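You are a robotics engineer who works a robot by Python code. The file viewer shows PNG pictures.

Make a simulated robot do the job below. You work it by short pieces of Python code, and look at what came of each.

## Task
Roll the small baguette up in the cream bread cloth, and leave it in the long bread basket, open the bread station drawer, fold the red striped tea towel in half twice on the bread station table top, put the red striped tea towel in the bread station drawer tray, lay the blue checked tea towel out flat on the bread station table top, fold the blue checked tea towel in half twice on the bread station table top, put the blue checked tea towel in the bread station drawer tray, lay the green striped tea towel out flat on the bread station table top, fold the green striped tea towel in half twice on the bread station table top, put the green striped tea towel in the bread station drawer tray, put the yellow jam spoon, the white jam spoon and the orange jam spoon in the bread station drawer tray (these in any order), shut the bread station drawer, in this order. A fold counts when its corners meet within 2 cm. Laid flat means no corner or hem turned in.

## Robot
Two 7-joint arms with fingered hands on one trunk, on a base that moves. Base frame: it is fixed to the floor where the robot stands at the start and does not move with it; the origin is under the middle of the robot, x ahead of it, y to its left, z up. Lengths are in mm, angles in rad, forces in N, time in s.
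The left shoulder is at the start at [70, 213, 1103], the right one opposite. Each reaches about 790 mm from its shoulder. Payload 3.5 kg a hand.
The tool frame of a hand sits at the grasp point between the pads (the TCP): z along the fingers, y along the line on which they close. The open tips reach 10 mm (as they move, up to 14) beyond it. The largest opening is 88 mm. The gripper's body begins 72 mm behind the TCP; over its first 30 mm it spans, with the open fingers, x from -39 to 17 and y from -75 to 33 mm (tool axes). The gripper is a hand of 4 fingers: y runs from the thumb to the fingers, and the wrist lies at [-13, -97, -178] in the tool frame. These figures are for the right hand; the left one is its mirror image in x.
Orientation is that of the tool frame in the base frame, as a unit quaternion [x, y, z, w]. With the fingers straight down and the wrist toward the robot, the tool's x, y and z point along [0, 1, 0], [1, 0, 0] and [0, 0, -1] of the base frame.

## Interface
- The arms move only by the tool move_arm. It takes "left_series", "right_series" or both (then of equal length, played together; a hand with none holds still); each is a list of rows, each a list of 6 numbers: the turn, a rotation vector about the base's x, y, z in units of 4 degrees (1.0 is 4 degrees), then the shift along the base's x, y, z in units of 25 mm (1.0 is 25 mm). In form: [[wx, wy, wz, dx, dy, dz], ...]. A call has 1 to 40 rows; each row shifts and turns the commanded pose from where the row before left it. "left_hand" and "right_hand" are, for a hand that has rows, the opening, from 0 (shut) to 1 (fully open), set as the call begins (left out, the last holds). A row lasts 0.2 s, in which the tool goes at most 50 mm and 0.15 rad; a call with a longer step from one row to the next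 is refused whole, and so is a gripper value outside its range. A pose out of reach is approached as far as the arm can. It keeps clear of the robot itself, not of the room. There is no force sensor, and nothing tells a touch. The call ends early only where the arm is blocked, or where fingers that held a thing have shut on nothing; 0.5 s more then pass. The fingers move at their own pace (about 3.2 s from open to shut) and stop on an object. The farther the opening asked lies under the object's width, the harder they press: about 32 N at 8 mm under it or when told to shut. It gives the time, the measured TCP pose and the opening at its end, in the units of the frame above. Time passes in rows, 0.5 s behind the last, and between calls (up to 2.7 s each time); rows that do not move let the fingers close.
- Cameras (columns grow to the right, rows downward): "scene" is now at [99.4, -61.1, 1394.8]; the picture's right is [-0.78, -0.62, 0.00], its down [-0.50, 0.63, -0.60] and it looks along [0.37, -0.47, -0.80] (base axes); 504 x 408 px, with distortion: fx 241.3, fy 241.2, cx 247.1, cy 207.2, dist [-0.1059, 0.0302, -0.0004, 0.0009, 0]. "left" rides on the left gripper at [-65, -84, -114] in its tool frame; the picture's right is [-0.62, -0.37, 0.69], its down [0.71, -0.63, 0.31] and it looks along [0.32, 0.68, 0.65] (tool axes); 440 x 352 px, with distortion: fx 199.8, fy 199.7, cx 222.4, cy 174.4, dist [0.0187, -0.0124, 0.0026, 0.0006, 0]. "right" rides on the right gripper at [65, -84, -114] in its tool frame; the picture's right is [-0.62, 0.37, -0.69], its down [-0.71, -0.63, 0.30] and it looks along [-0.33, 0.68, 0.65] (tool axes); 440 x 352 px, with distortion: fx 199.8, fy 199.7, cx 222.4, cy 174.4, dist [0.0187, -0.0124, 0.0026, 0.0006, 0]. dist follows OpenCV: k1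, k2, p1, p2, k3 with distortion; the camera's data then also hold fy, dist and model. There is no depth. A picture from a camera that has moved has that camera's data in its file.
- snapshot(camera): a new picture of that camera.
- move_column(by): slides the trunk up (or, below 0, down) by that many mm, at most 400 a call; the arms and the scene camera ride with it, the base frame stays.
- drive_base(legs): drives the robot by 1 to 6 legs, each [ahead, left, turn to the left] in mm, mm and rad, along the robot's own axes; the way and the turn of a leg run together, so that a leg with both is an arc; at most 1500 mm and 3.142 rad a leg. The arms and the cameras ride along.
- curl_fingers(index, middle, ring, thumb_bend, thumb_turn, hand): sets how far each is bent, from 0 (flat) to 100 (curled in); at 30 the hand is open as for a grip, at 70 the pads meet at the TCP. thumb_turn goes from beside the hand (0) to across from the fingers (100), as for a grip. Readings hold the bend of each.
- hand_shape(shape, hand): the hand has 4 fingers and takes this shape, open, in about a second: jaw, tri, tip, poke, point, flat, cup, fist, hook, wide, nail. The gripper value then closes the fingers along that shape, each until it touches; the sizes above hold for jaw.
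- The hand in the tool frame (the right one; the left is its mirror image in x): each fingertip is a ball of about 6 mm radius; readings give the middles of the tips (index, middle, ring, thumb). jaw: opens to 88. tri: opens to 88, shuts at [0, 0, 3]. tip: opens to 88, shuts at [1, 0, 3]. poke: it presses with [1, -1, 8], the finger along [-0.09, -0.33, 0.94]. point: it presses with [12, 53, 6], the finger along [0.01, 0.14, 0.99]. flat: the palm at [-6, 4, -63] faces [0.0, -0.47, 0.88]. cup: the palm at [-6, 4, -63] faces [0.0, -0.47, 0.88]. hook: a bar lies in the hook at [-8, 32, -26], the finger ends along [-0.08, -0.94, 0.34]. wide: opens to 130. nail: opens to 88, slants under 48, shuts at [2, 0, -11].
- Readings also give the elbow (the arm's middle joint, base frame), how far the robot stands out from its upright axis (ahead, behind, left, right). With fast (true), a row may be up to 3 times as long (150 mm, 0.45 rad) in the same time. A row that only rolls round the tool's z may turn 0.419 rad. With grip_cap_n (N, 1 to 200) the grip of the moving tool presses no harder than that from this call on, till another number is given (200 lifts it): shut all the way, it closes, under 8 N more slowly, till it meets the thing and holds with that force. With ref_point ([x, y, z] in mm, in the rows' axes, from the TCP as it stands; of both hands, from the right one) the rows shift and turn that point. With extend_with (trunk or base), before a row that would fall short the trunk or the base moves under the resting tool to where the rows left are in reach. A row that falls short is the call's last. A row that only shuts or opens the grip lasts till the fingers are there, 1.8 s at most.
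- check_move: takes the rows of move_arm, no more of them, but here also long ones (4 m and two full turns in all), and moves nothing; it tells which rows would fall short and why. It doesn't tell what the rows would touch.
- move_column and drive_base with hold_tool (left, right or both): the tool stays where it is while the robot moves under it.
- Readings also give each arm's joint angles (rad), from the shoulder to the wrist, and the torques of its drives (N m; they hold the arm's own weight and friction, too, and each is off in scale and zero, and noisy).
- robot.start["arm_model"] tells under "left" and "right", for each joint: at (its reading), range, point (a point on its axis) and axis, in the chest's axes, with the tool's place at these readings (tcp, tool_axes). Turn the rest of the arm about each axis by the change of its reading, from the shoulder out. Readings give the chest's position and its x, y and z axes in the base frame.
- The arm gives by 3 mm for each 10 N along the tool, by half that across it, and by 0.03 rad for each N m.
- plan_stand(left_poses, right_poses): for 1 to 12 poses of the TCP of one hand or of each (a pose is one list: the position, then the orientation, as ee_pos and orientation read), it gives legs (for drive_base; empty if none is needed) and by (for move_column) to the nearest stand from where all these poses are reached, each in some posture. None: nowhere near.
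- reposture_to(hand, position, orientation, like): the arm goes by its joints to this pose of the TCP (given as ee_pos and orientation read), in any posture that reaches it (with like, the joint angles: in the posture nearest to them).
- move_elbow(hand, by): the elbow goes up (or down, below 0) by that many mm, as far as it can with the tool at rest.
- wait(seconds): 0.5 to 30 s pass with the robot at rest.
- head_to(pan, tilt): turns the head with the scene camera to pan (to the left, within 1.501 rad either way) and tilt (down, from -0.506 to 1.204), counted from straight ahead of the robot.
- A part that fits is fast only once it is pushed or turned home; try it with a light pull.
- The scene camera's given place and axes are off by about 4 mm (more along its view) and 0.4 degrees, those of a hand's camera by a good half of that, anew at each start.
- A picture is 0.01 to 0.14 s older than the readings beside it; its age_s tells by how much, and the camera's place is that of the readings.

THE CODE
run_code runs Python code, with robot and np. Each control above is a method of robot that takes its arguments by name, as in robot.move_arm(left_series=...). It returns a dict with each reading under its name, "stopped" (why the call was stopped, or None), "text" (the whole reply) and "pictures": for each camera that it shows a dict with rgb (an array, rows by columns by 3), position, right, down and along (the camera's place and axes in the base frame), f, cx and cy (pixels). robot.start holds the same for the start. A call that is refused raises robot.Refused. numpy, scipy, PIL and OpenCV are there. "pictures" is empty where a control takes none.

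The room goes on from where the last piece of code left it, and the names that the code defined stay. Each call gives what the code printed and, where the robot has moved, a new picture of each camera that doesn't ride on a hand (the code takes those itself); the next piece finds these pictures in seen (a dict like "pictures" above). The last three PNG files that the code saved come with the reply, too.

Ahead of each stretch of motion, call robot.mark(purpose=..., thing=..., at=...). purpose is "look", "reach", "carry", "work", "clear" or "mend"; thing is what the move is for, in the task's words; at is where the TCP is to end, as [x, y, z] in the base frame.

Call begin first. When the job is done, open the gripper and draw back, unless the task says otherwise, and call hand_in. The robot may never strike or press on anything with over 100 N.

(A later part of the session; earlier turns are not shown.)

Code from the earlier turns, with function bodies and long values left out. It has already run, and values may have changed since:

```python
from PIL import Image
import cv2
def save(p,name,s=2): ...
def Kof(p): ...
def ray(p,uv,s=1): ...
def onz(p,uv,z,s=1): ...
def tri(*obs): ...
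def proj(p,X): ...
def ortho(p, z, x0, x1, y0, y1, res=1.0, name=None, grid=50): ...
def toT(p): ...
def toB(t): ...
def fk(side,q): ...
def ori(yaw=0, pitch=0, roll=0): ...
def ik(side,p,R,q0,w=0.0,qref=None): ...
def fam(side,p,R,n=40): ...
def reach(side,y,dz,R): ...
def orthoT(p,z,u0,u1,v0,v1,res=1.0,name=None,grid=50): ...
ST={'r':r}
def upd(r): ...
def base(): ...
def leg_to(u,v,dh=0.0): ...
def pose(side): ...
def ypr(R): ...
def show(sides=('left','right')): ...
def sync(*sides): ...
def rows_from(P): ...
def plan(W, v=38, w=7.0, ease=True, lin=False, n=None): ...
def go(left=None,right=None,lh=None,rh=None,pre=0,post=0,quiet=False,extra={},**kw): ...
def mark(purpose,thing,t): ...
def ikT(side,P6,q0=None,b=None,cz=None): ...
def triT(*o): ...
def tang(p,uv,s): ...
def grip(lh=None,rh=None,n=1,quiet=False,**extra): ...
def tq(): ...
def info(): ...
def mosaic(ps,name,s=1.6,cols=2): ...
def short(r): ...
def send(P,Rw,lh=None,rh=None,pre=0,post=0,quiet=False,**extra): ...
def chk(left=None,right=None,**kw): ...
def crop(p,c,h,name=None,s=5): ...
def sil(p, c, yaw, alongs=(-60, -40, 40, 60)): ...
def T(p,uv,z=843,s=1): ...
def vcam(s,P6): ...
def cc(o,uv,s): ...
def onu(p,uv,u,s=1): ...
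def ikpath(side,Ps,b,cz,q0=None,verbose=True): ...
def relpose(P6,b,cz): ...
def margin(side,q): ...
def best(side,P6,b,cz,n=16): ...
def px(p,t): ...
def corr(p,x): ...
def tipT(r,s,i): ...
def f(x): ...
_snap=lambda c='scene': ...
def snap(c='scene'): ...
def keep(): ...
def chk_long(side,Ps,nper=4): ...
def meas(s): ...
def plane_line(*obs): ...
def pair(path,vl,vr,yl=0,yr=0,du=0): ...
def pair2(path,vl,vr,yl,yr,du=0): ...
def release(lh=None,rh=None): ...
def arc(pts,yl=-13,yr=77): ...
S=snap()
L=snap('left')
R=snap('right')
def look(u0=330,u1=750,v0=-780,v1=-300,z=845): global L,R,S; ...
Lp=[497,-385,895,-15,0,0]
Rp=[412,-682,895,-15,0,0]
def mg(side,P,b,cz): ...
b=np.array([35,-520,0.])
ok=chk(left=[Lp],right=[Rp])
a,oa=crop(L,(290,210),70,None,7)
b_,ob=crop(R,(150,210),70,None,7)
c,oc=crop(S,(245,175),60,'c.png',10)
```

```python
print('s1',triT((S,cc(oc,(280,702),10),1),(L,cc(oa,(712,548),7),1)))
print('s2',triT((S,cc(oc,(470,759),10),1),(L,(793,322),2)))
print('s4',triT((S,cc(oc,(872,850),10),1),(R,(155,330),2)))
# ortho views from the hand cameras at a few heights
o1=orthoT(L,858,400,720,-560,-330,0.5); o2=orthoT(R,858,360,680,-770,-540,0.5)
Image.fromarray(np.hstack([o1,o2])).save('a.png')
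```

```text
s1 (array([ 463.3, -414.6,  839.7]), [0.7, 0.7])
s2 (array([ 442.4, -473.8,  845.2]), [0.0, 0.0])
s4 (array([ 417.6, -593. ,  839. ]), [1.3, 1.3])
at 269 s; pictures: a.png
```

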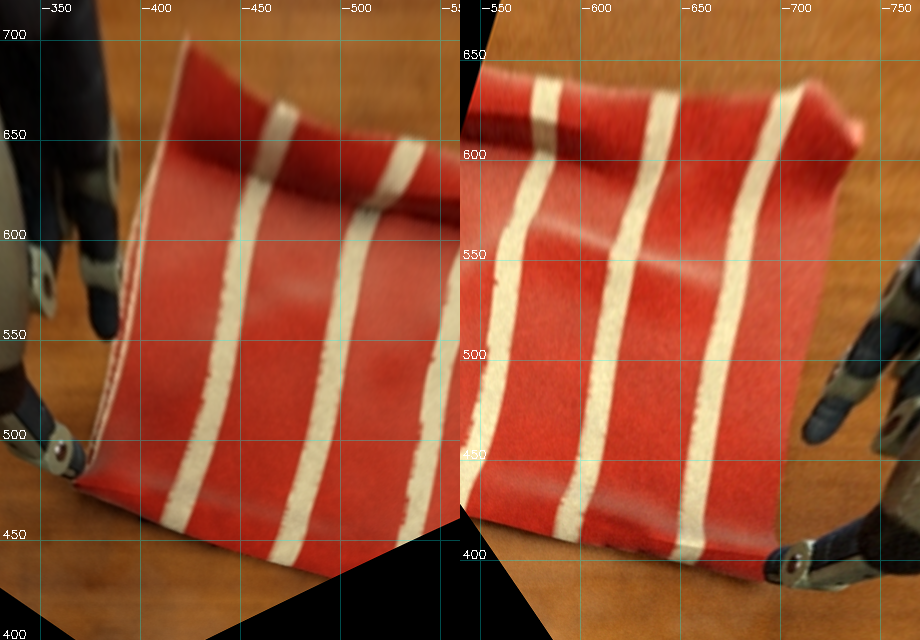

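```python
Lg=[492,-386,850.5,-18,0,0]; Rg=[413,-683,849,-13,0,0]
mark('mend','red striped tea towel',Rg)
go(left=[[492,-386,865,-18,0,0],Lg],right=[[413,-683,865,-13,0,0],Rg],v=15)
grip(lh=0,rh=0,grip_cap_n=22)
if max(ST['r']['left_finger_gap'],ST['r']['right_finger_gap'])>9: grip(lh=0,rh=0)
look(340,760,-800,-300)
```

```text
t 270.4 stopped None base [  35.7  -520.32    0.01] chest z 1228.3
  left [ 491.1 -385.5  853. ] ypr [-17.8   0.1  -0.1] gap 40.1 bend [51.0, 93.0, 95.0, 52.0, 100.0] elbow [ 349. -138. 1229.] q [ 1.65  0.68  0.85  2.04  0.45  0.71 -0.86]
  right [ 413.3 -683.6  852.2] ypr [-13.1   0.5  -0.1] gap 40.5 bend [52.0, 93.0, 95.0, 50.0, 100.0] elbow [ 403. -754. 1258.] q [1.75 0.13 0.61 2.28 1.2  0.91 0.86]
   err left [-0.9  0.5  2.5  0.2  0.1 -0.1]
   err right [ 0.3 -0.6  3.2 -0.1  0.5 -0.1]
t 273.7 stopped None base [  35.7  -520.32    0.01] chest z 1228.0
  left [ 491.2 -385.7  853.7] ypr [-17.8  -0.   -0.3] gap 0.0 bend [68.0, 100.0, 100.0, 70.0, 100.0] elbow [ 349. -138. 1229.] q [ 1.65  0.68  0.86  2.04  0.45  0.71 -0.85]
  right [ 413.4 -682.4  851.9] ypr [-13.1   0.4   0.2] gap 9.4 bend [59.0, 96.0, 98.0, 70.0, 100.0] elbow [ 403. -754. 1258.] q [1.75 0.13 0.61 2.28 1.2  0.91 0.86]
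   tips [[-1.0, 2.2, 4.2], [6.8, -2.8, -48.2], [21.0, -6.3, -53.9], [0.4, -6.7, 2.8]] err [-0.8  0.3  3.2  0.2 -0.  -0.3]
   tips [[0.2, 18.0, 1.9], [-7.4, -2.7, -43.4], [-21.2, -6.6, -49.8], [-0.1, 5.0, 0.6]] err [ 0.4  0.6  2.9 -0.1  0.4  0.2]
t 274.4 stopped None base [  35.7  -520.32    0.01] chest z 1228.2
  left [ 491.  -385.8  853.7] ypr [-17.8   0.   -0.2] gap 0.0 bend [68.0, 100.0, 100.0, 70.0, 100.0] elbow [ 349. -138. 1229.] q [ 1.65  0.68  0.86  2.04  0.45  0.71 -0.85]
  right [ 412.8 -683.4  852.2] ypr [-13.1   0.4   0. ] gap 6.5 bend [59.0, 98.0, 100.0, 70.0, 100.0] elbow [ 403. -754. 1259.] q [1.75 0.13 0.61 2.28 1.2  0.91 0.86]
   tips [[-0.4, 4.7, 3.6], [6.0, -2.6, -50.4], [21.0, -4.3, -55.2], [0.4, -6.7, 2.8]] err [-1.   0.2  3.2  0.2  0.  -0.2]
   tips [[1.2, 18.3, 2.7], [-7.5, -0.6, -46.0], [-21.2, -4.9, -54.6], [0.2, 6.2, 0.4]] err [-0.2 -0.4  3.2 -0.1  0.4  0. ]
at 274 s; pictures: scene, m.png, o1.png
```

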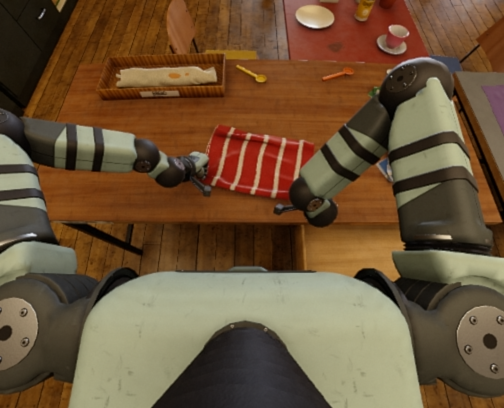

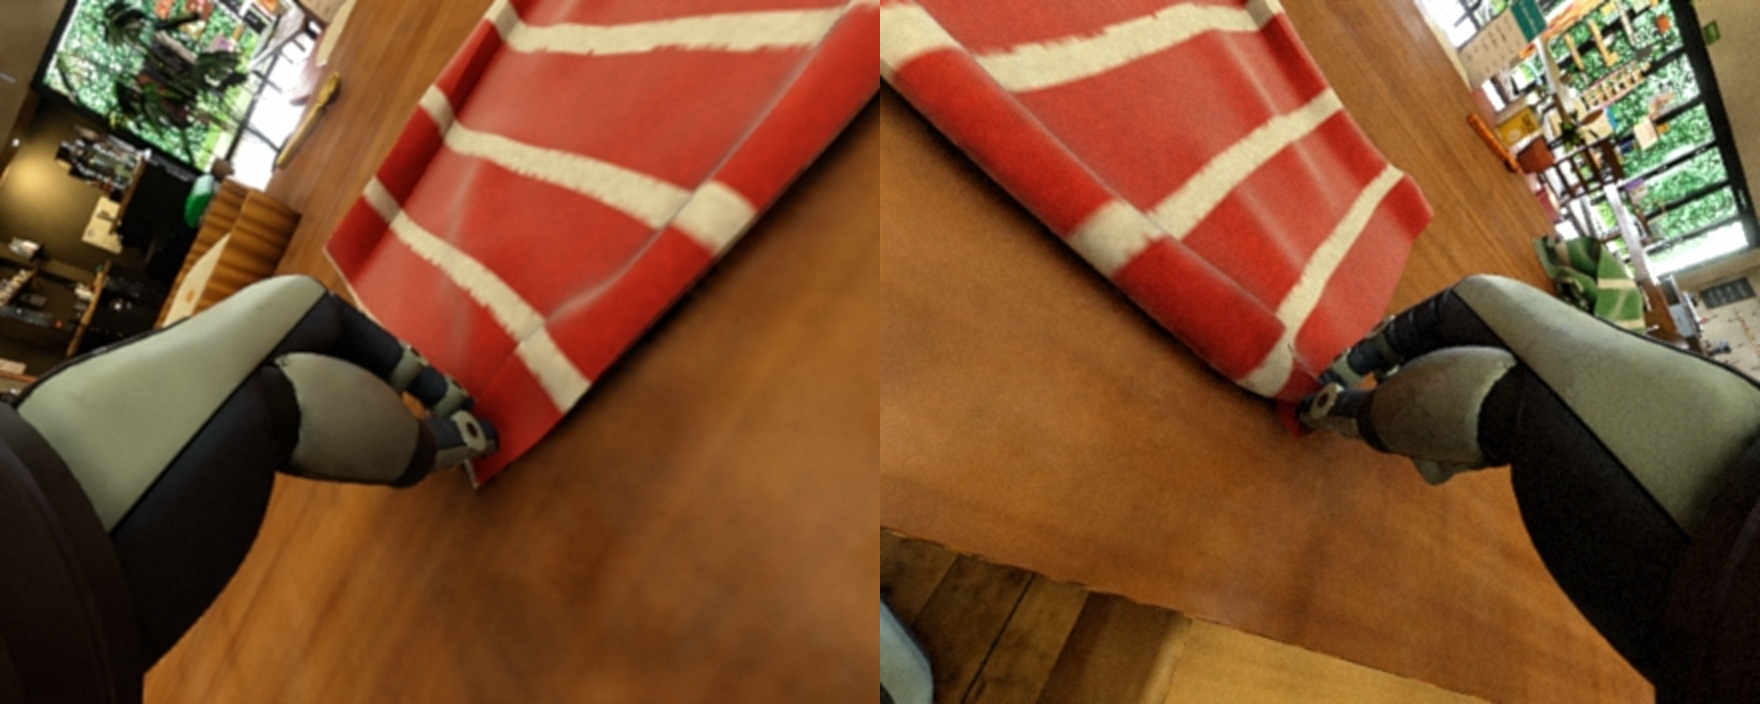

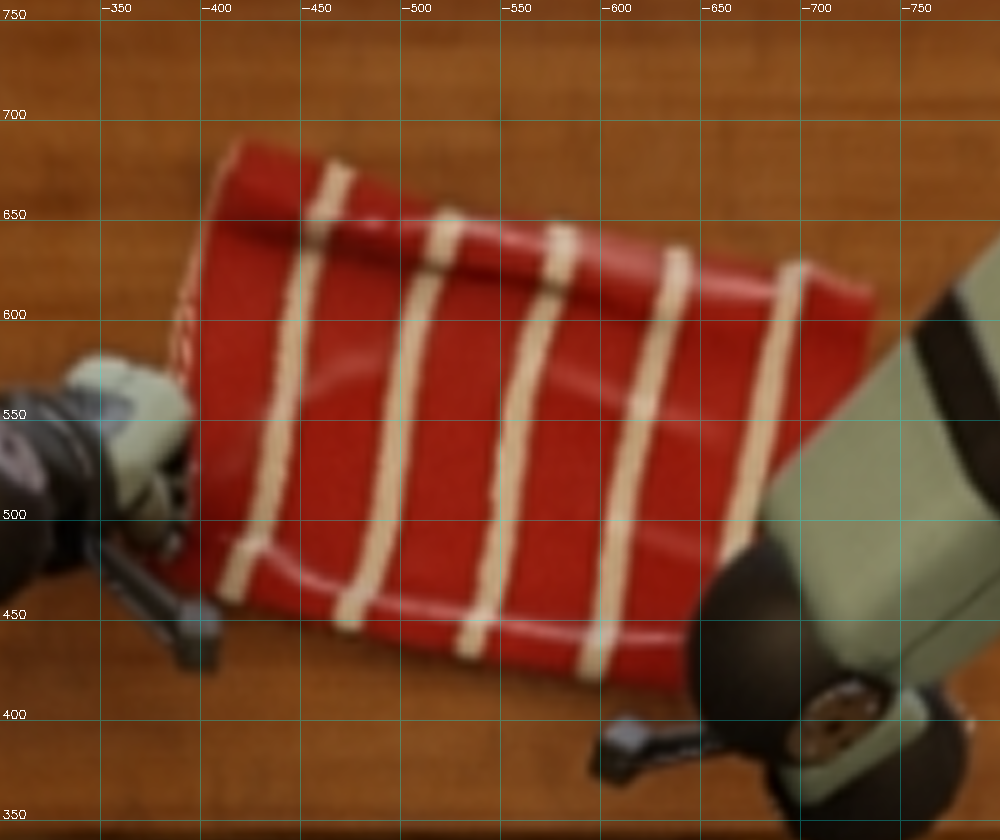

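```python
a,oa=crop(L,(250,200),55,None,9); b_,ob=crop(R,(200,190),55,None,9)
Image.fromarray(np.hstack([a,b_])).save('a.png'); print(oa,ob)
print(T(L,(476,488),845,2))
```

```text
(195, 145) (145, 135)
[ 478.1 -366.6  845. ]
at 274 s; pictures: a.png
```

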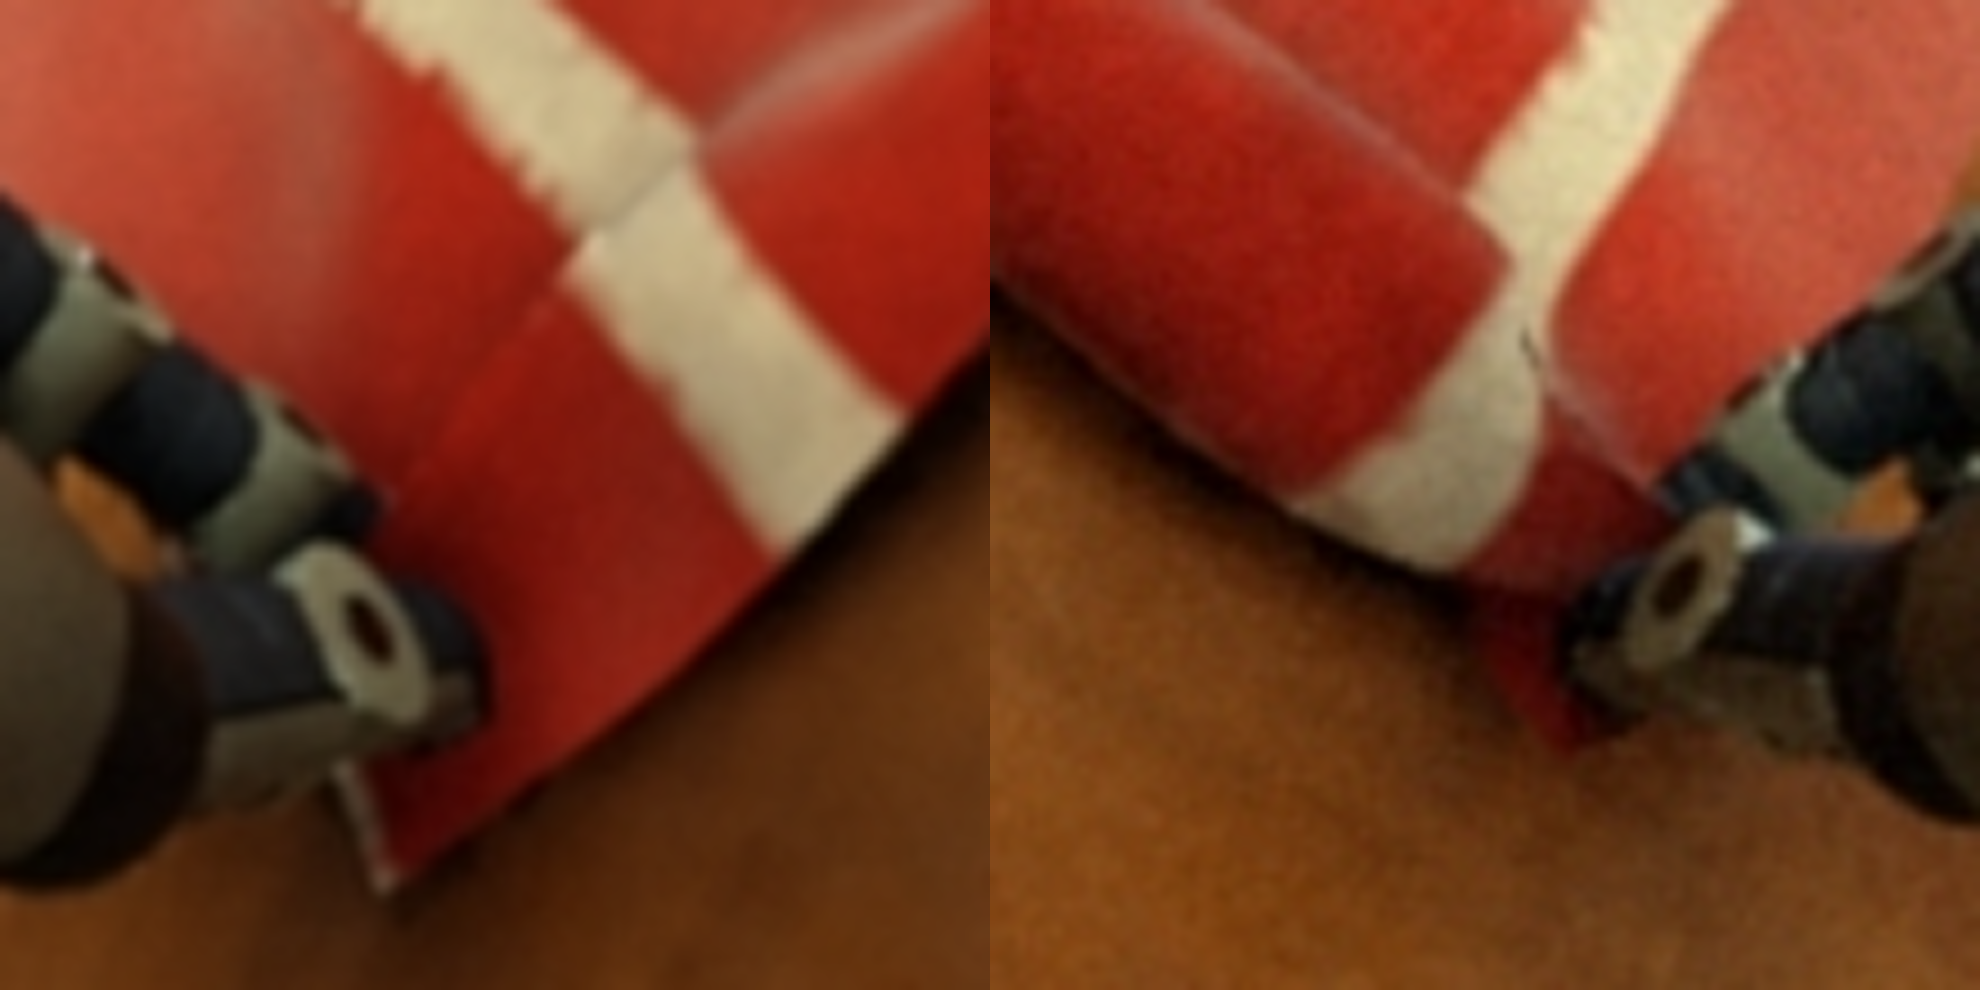

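```python
go(left=[[505,-388,900,-16,0,0]],right=[[430,-687,900,-12,0,0]],v=20)
print(ST['r']['left_fingertips'],ST['r']['right_fingertips'])
look(340,760,-800,-300)
```

```text
t 276.4 stopped None base [  35.6  -520.34    0.01] chest z 1227.3
  left [ 504.6 -388.4  901.1] ypr [-16.    0.1  -0.2] gap 0.0 bend [68.0, 100.0, 100.0, 70.0, 100.0] elbow [ 348. -138. 1260.] q [ 1.77  0.68  0.93  2.09  0.65  0.65 -0.68]
  right [ 430.5 -688.1  900.2] ypr [-12.4   0.   -0.2] gap 6.7 bend [59.0, 100.0, 100.0, 32.0, 100.0] elbow [ 388. -784. 1312.] q [1.94 0.24 0.66 2.37 1.14 0.79 0.71]
   err left [-0.4 -0.4  1.1  0.   0.1 -0.2]
   err right [ 0.5 -1.1  0.2 -0.4  0.  -0.2]
[[-0.4, 4.7, 3.6], [6.0, -2.6, -50.4], [21.2, -3.5, -54.9], [0.4, -6.7, 2.8]] [[2.5, 17.9, 3.5], [-6.2, -1.6, -48.8], [-20.9, -4.3, -55.5], [0.2, 6.2, 0.4]]
at 277 s; pictures: scene, m.png, o1.png
```

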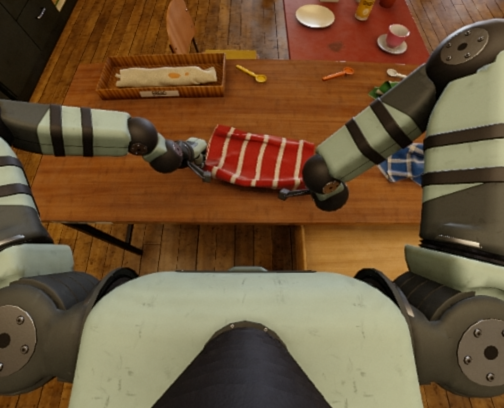

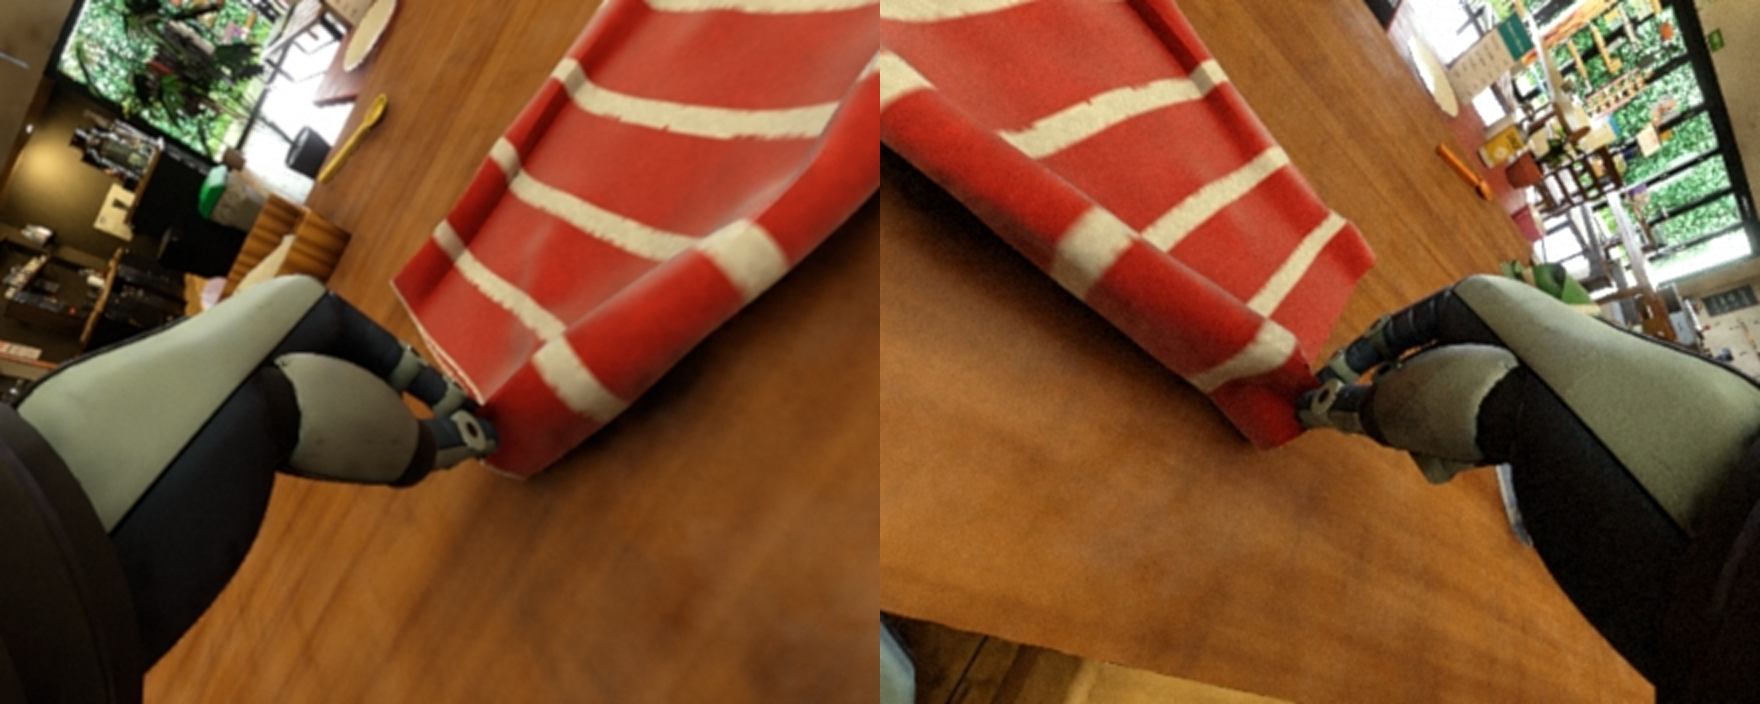

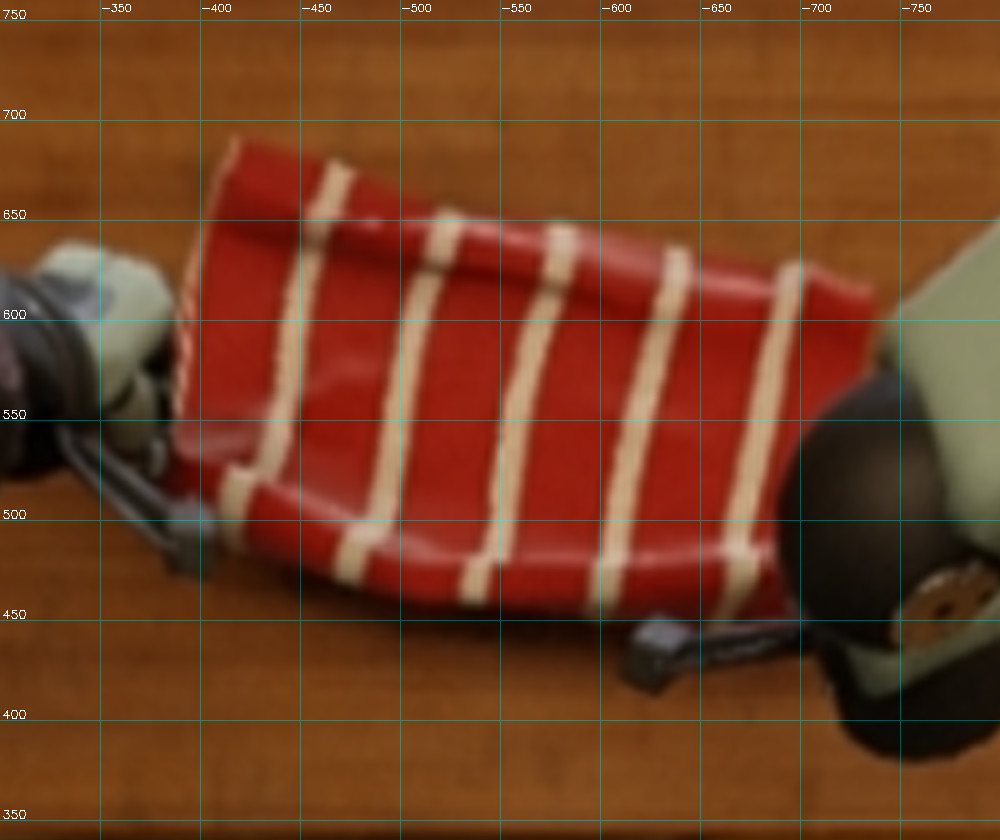

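```python
u0=683; vl,vr=-383,-696
Wl=[[590,-390,1010,-8,0,0],[u0+17,vl,1122,0,0,0]]; Wr=[[555,-698,1010,-6,0,0],[u0+17,vr,1122,0,0,0]]
if chk(left=Wl,right=Wr,v=30):
    mark('mend','red striped tea towel',Wr[-1])
    go(left=Wl,right=Wr,v=30,post=2)
    look(340,760,-800,-300)
    Image.fromarray(cv2.resize(S['rgb'],None,fx=2.5,fy=2.5,interpolation=cv2.INTER_CUBIC)).save('s.png')
```

```text
13 rows: every row is in reach
t 279.7 stopped None base [  35.7  -520.32    0.01] chest z 1227.6
  left [ 700.1 -384.  1123.5] ypr [0.  0.2 0.3] gap 0.0 bend [68.0, 100.0, 100.0, 70.0, 100.0] elbow [ 365. -249. 1359.] q [ 2.09  0.28  1.07  1.15  1.02 -0.09 -0.65]
  right [ 700.1 -697.2 1122.4] ypr [-0.2 -0.1 -0.1] gap 6.7 bend [59.0, 100.0, 100.0, 32.0, 100.0] elbow [ 349. -805. 1385.] q [ 2.22  0.32  0.76  1.26  0.8  -0.22 -0.53]
   err left [ 0.1 -1.   1.5  0.   0.2  0.3]
   err right [ 0.1 -1.2  0.4 -0.2 -0.1 -0.1]
at 281 s; pictures: scene, m.png, o1.png, s.png
```

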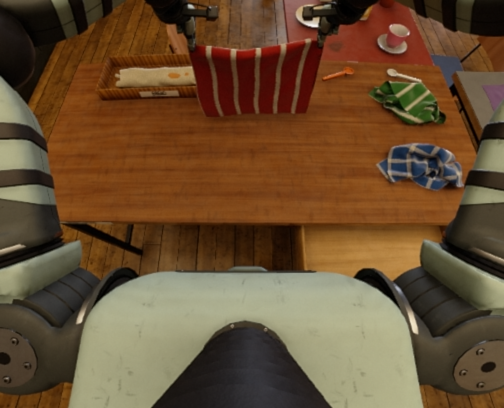

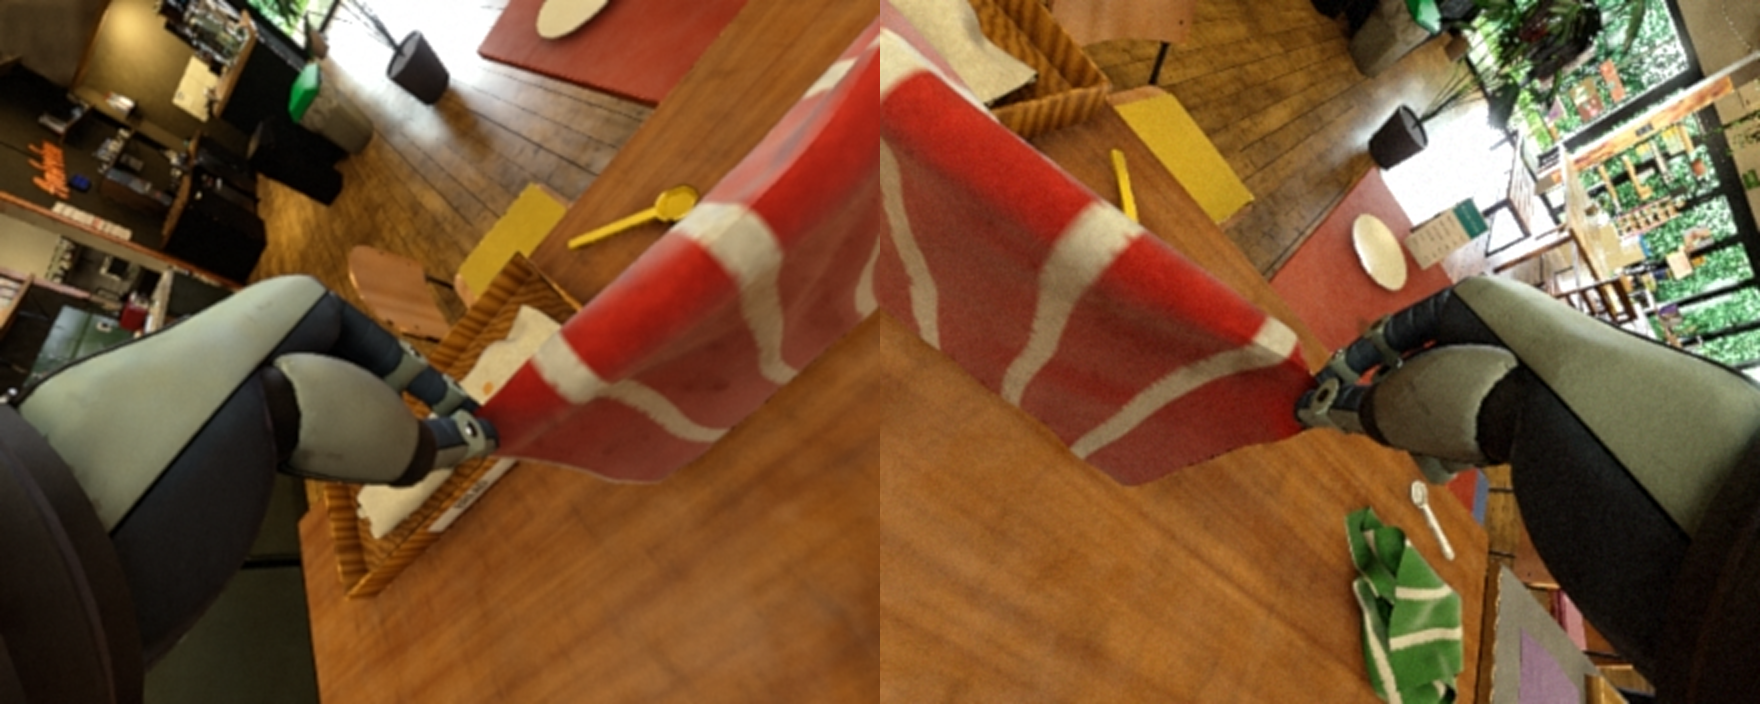

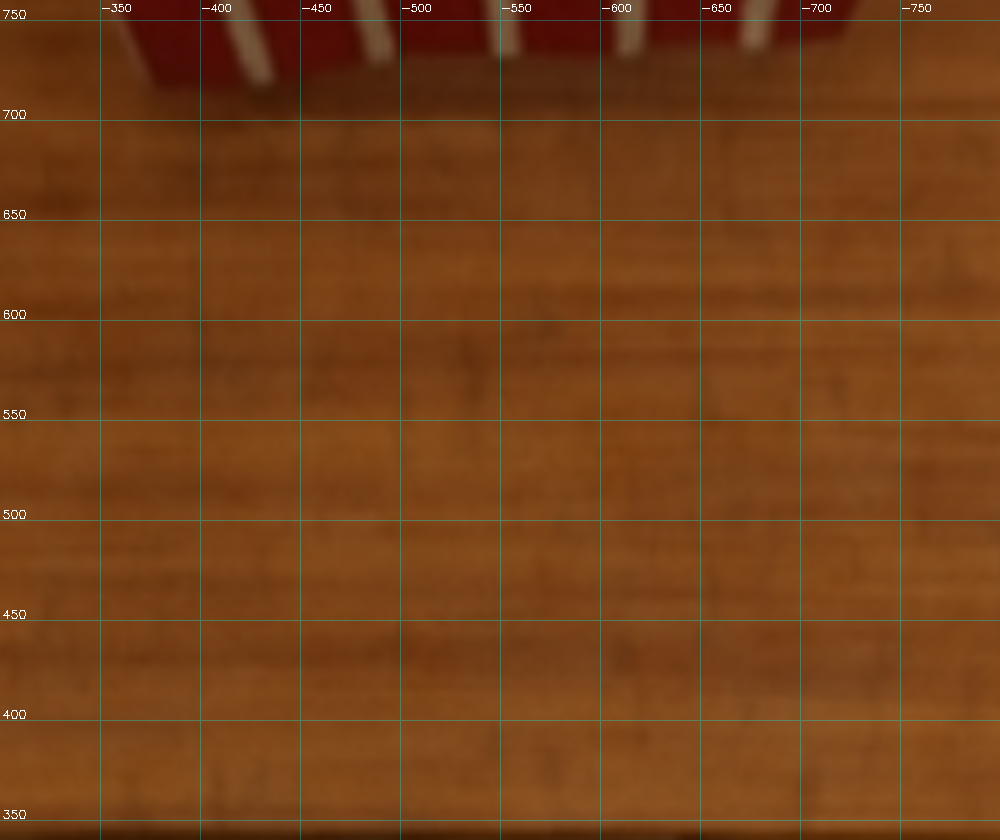

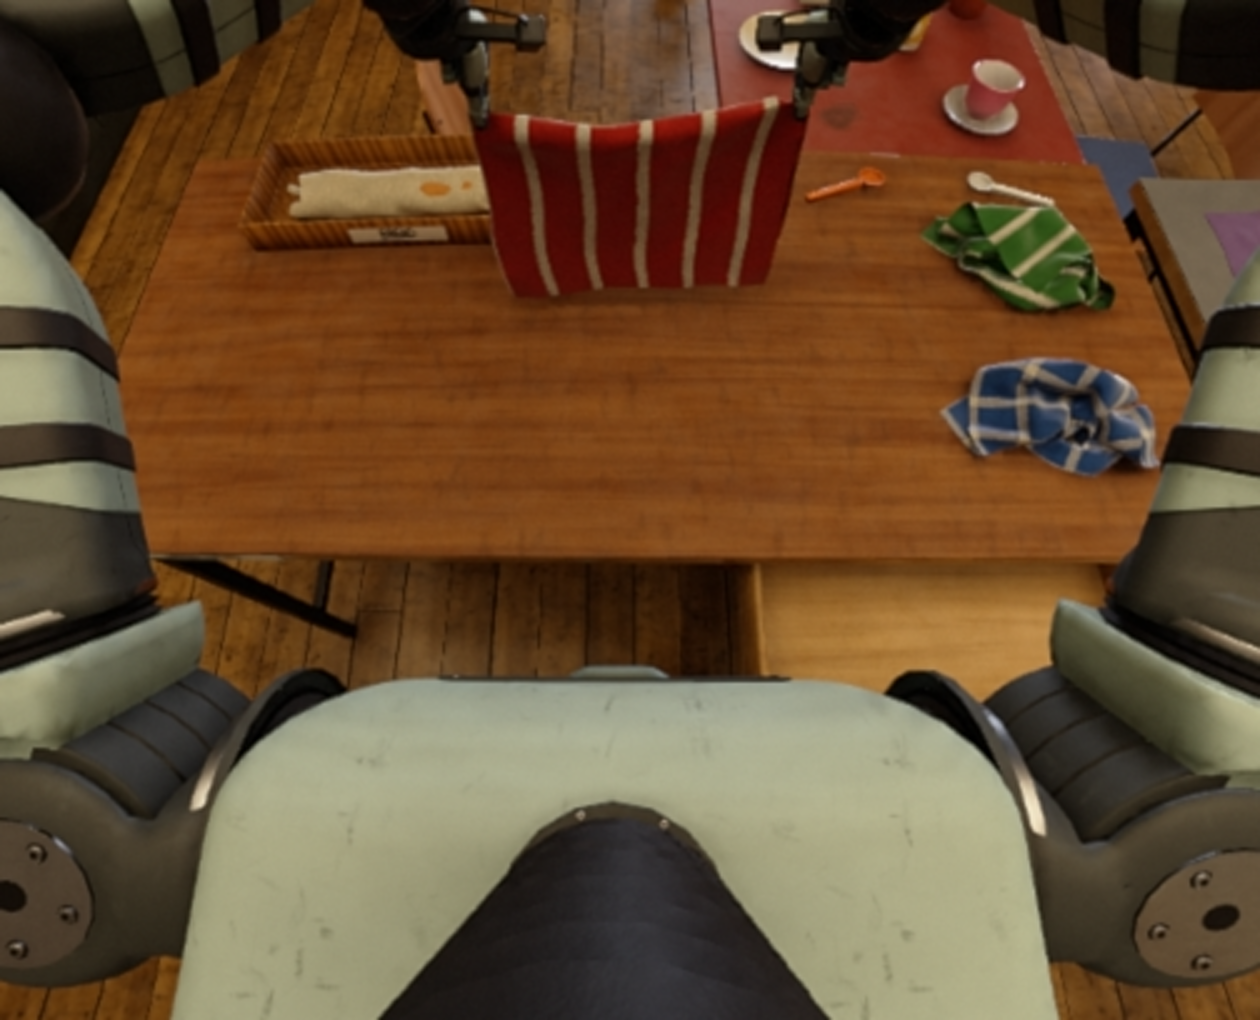

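```python
c,oc=crop(S,(255,85),75,'c.png',8);print(oc)
a,oa=crop(L,(290,220),60,None,8); b_,ob=crop(R,(160,220),60,None,8)
Image.fromarray(np.hstack([a,b_])).save('a.png'); print(oa,ob)
print(triT((S,(514,296),2.5),(L,(660,483),2)), triT((S,(765,285),2.5),(R,(250,485),2)))
print(triT((S,(553,295),2.5),(L,(720,437),2)), triT((S,(733,286),2.5),(R,(196,455),2)))
```

```text
(180, 10)
(230, 160) (100, 160)
(array([ 712.3, -372.6,  851.5]), [4.1, 4.1]) (array([ 712.8, -717. ,  874.1]), [3.2, 3.2])
(array([ 712.5, -429.7,  851.9]), [0.4, 0.4]) (array([ 705.5, -670.7,  878.7]), [1.2, 1.2])
at 281 s; pictures: c.png, a.png
```

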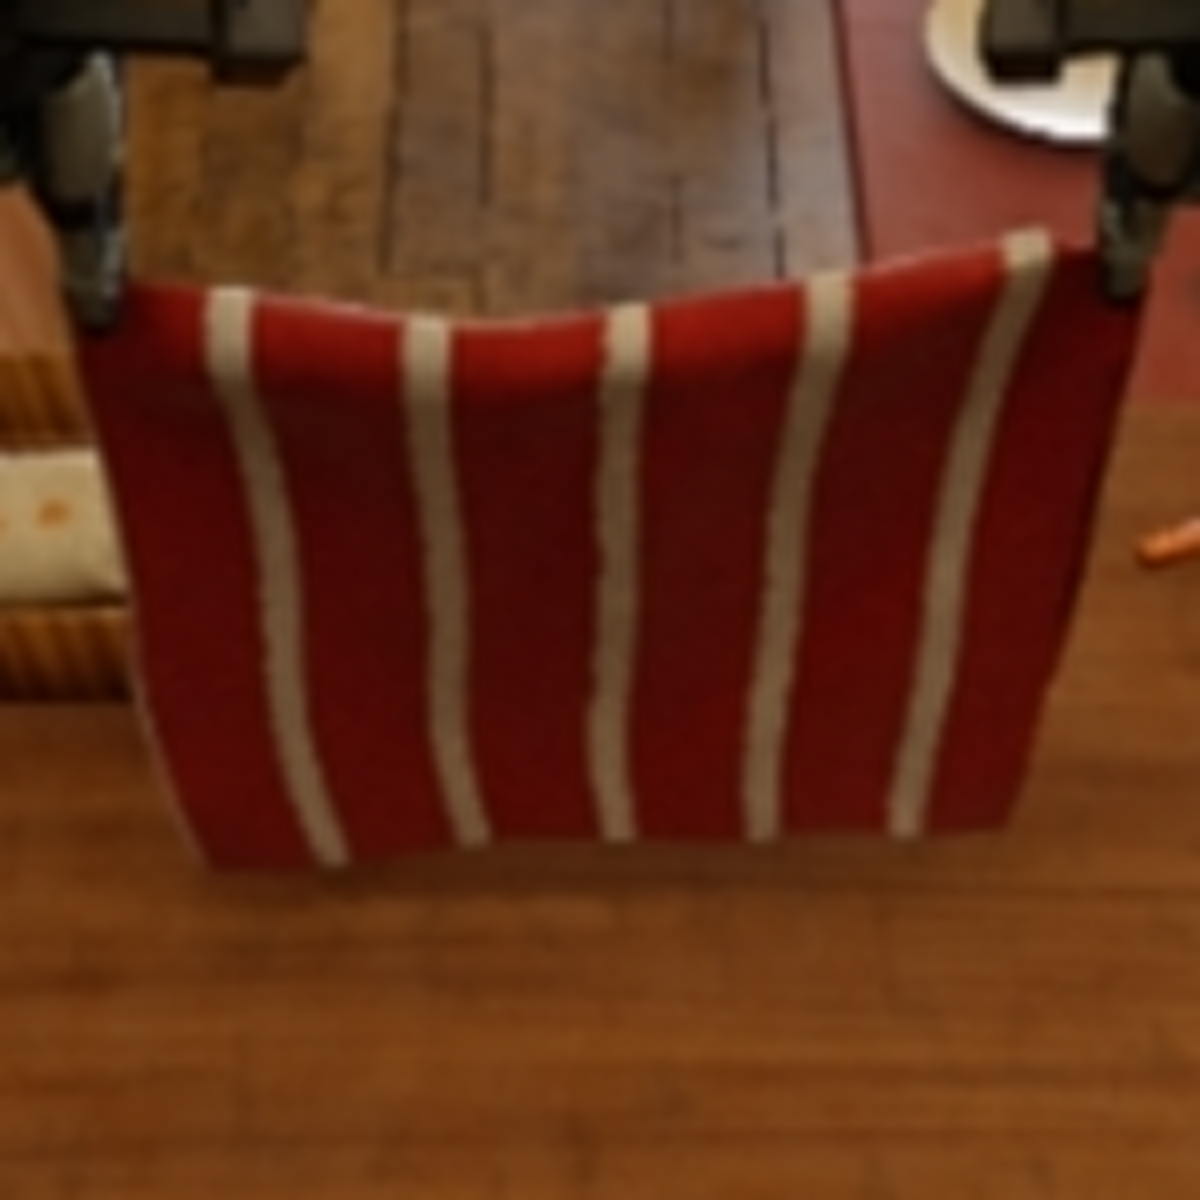

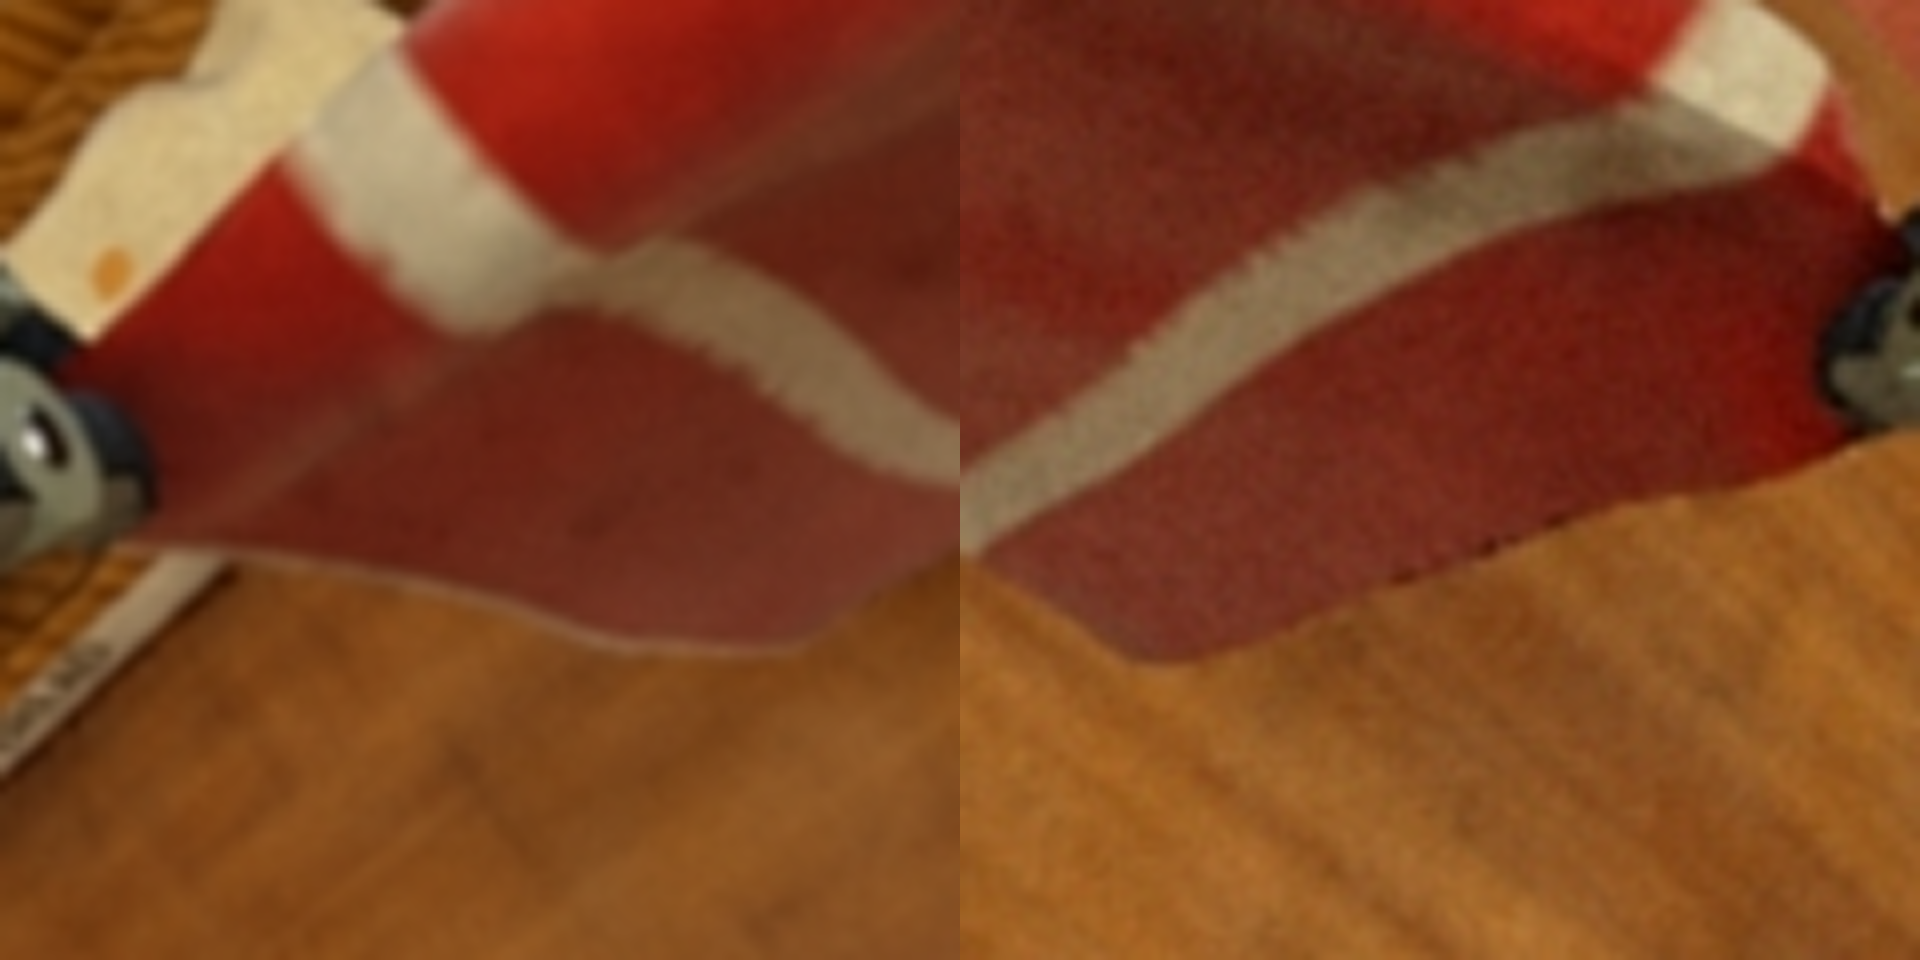

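```python
path=[(680,1098,0),(560,982,6),(455,892,13),(421,868,16)]
W=pair(path,-381,-699)
if chk(v=25,**W):
    mark('mend','red striped tea towel',W['right'][-1])
    go(v=25,**W)
    look(340,760,-780,-300)
```

```text
17 rows: left hand would fall short: row 16, 17 (row 16: joint 2, 5 at its end (1 is at the shoulder); short by 6.0 mm and 0.0 rad; another posture of the arm reaches the last pose; with extend_with the robot looks for a place from which the rows are in reach)
at 285 s; pictures: scene
```

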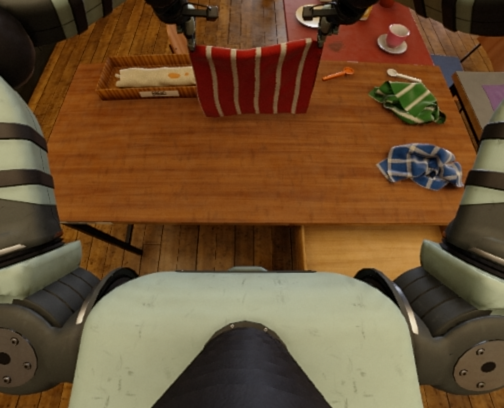

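```python
def land(dv,pm,du=0,yl=0):
    path=[(680,1098,0),(560,982,pm*0.4),(455,892,pm*0.8),(421,868,pm)]
    sh=[0.3,1,1,1]
    return dict(left=[[u+du,-381+dv*s,z,yl*s,p,0] for (u,z,p),s in zip(path,sh)],right=[[u+du,-699+dv*s,z,0,p,0] for (u,z,p),s in zip(path,sh)])
for a in [(0,10),(10,16),(20,16),(10,14,8),(0,14,8,-8)]:
    print(a); chk(v=25,**land(*a))
```

```text
(0, 10)
17 rows: every row is in reach
(10, 16)
17 rows: left hand would fall short: row 16, 17 (row 16: joint 2, 5 at its end (1 is at the shoulder); short by 6.0 mm and 0.0 rad; another posture of the arm reaches the last pose; with extend_with the robot looks for a place from which the rows are in reach)
(20, 16)
17 rows: every row is in reach
(10, 14, 8)
16 rows: every row is in reach
(0, 14, 8, -8)
16 rows: every row is in reach
at 290 s; pictures: scene
```

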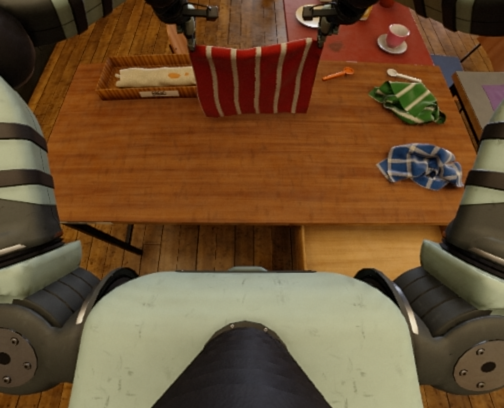

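```python
W=land(0,11)
mark('mend','red striped tea towel',W['right'][-1])
go(v=25,**W)
look(340,760,-780,-300)
```

```text
t 295.2 stopped None base [  35.62 -520.44    0.01] chest z 1222.9
  left [ 420.7 -381.5  869.6] ypr [-0.1 10.9  0.1] gap 0.0 bend [69.0, 100.0, 100.0, 70.0, 100.0] elbow [ 392. -382. 1245.] q [ 1.74 -0.22  0.45  2.34  1.47  1.09  1.32]
  right [ 421.8 -700.1  868.7] ypr [ 0.1 10.8  0. ] gap 7.1 bend [59.0, 100.0, 100.0, 70.0, 100.0] elbow [ 364. -882. 1236.] q [ 1.72  0.59  0.63  2.39  0.75  1.32 -0.08]
   err left [-0.3 -0.5  1.6 -0.1 -0.1  0.1]
   err right [ 0.8 -1.1  0.7  0.1 -0.2  0. ]
at 296 s; pictures: scene, m.png, o1.png
```

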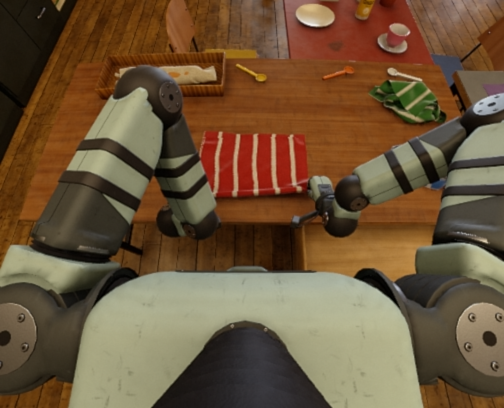

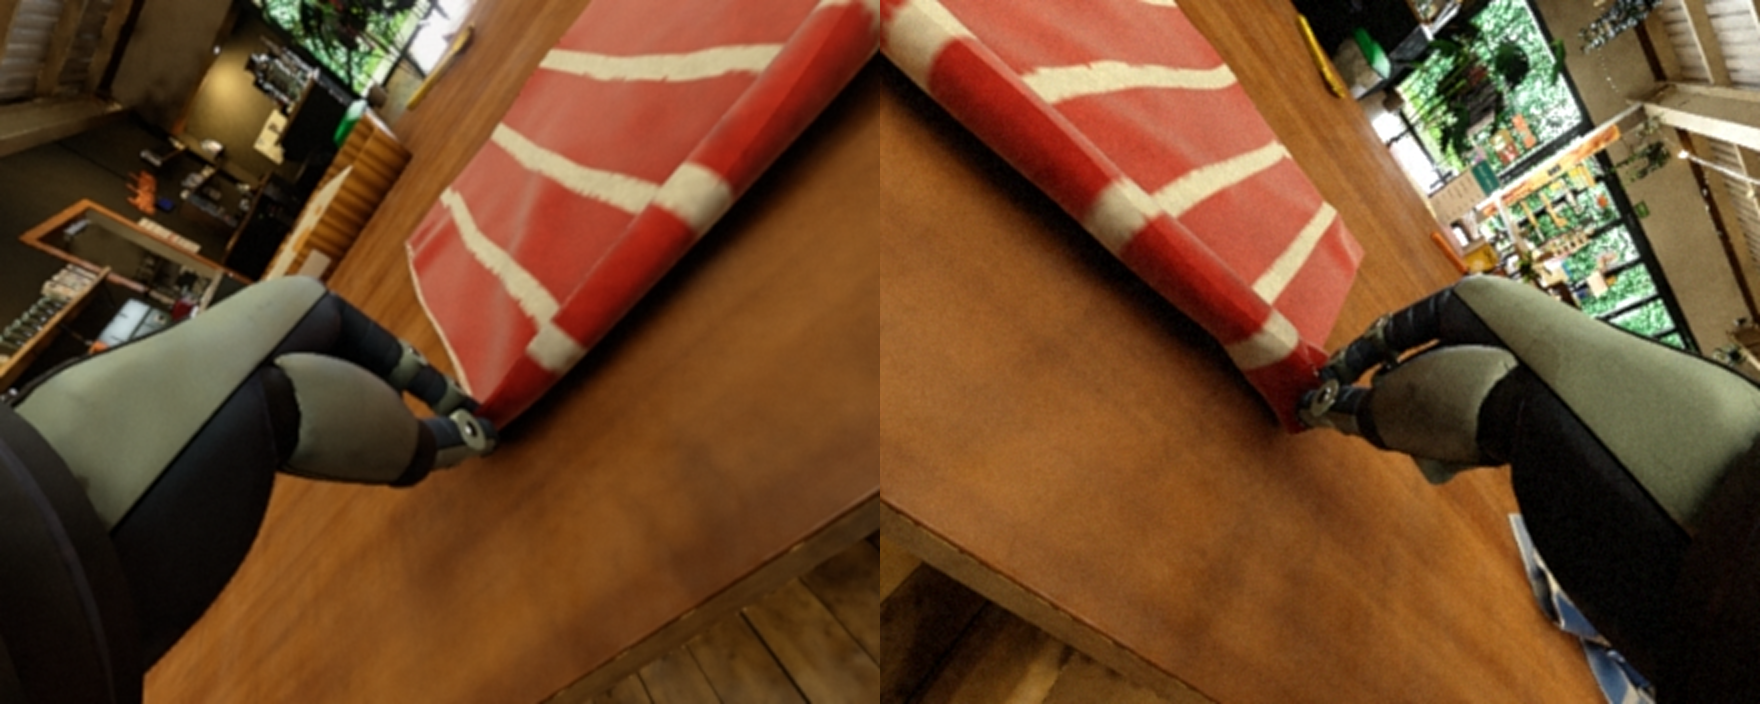

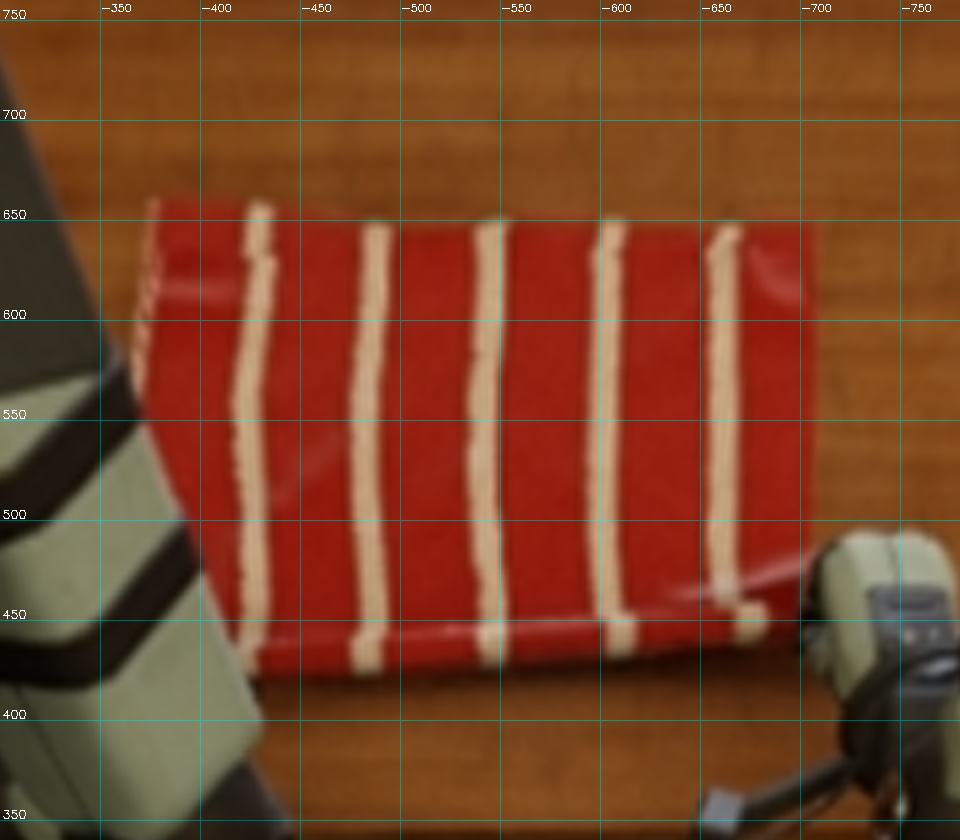

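```python
a,oa=crop(L,(235,95),55,None,9); b_,ob=crop(R,(210,100),55,None,9)
Image.fromarray(np.hstack([a,b_])).save('a.png'); print(oa,ob)
c,oc=crop(S,(255,150),60,'c.png',10);print(oc)
o1=orthoT(L,846,540,700,-560,-340,0.3); o2=orthoT(R,846,540,700,-740,-520,0.3)
Image.fromarray(np.hstack([o1,o2])).save('b.png')
```

```text
(180, 40) (155, 45)
(195, 90)
at 296 s; pictures: a.png, c.png, b.png
```

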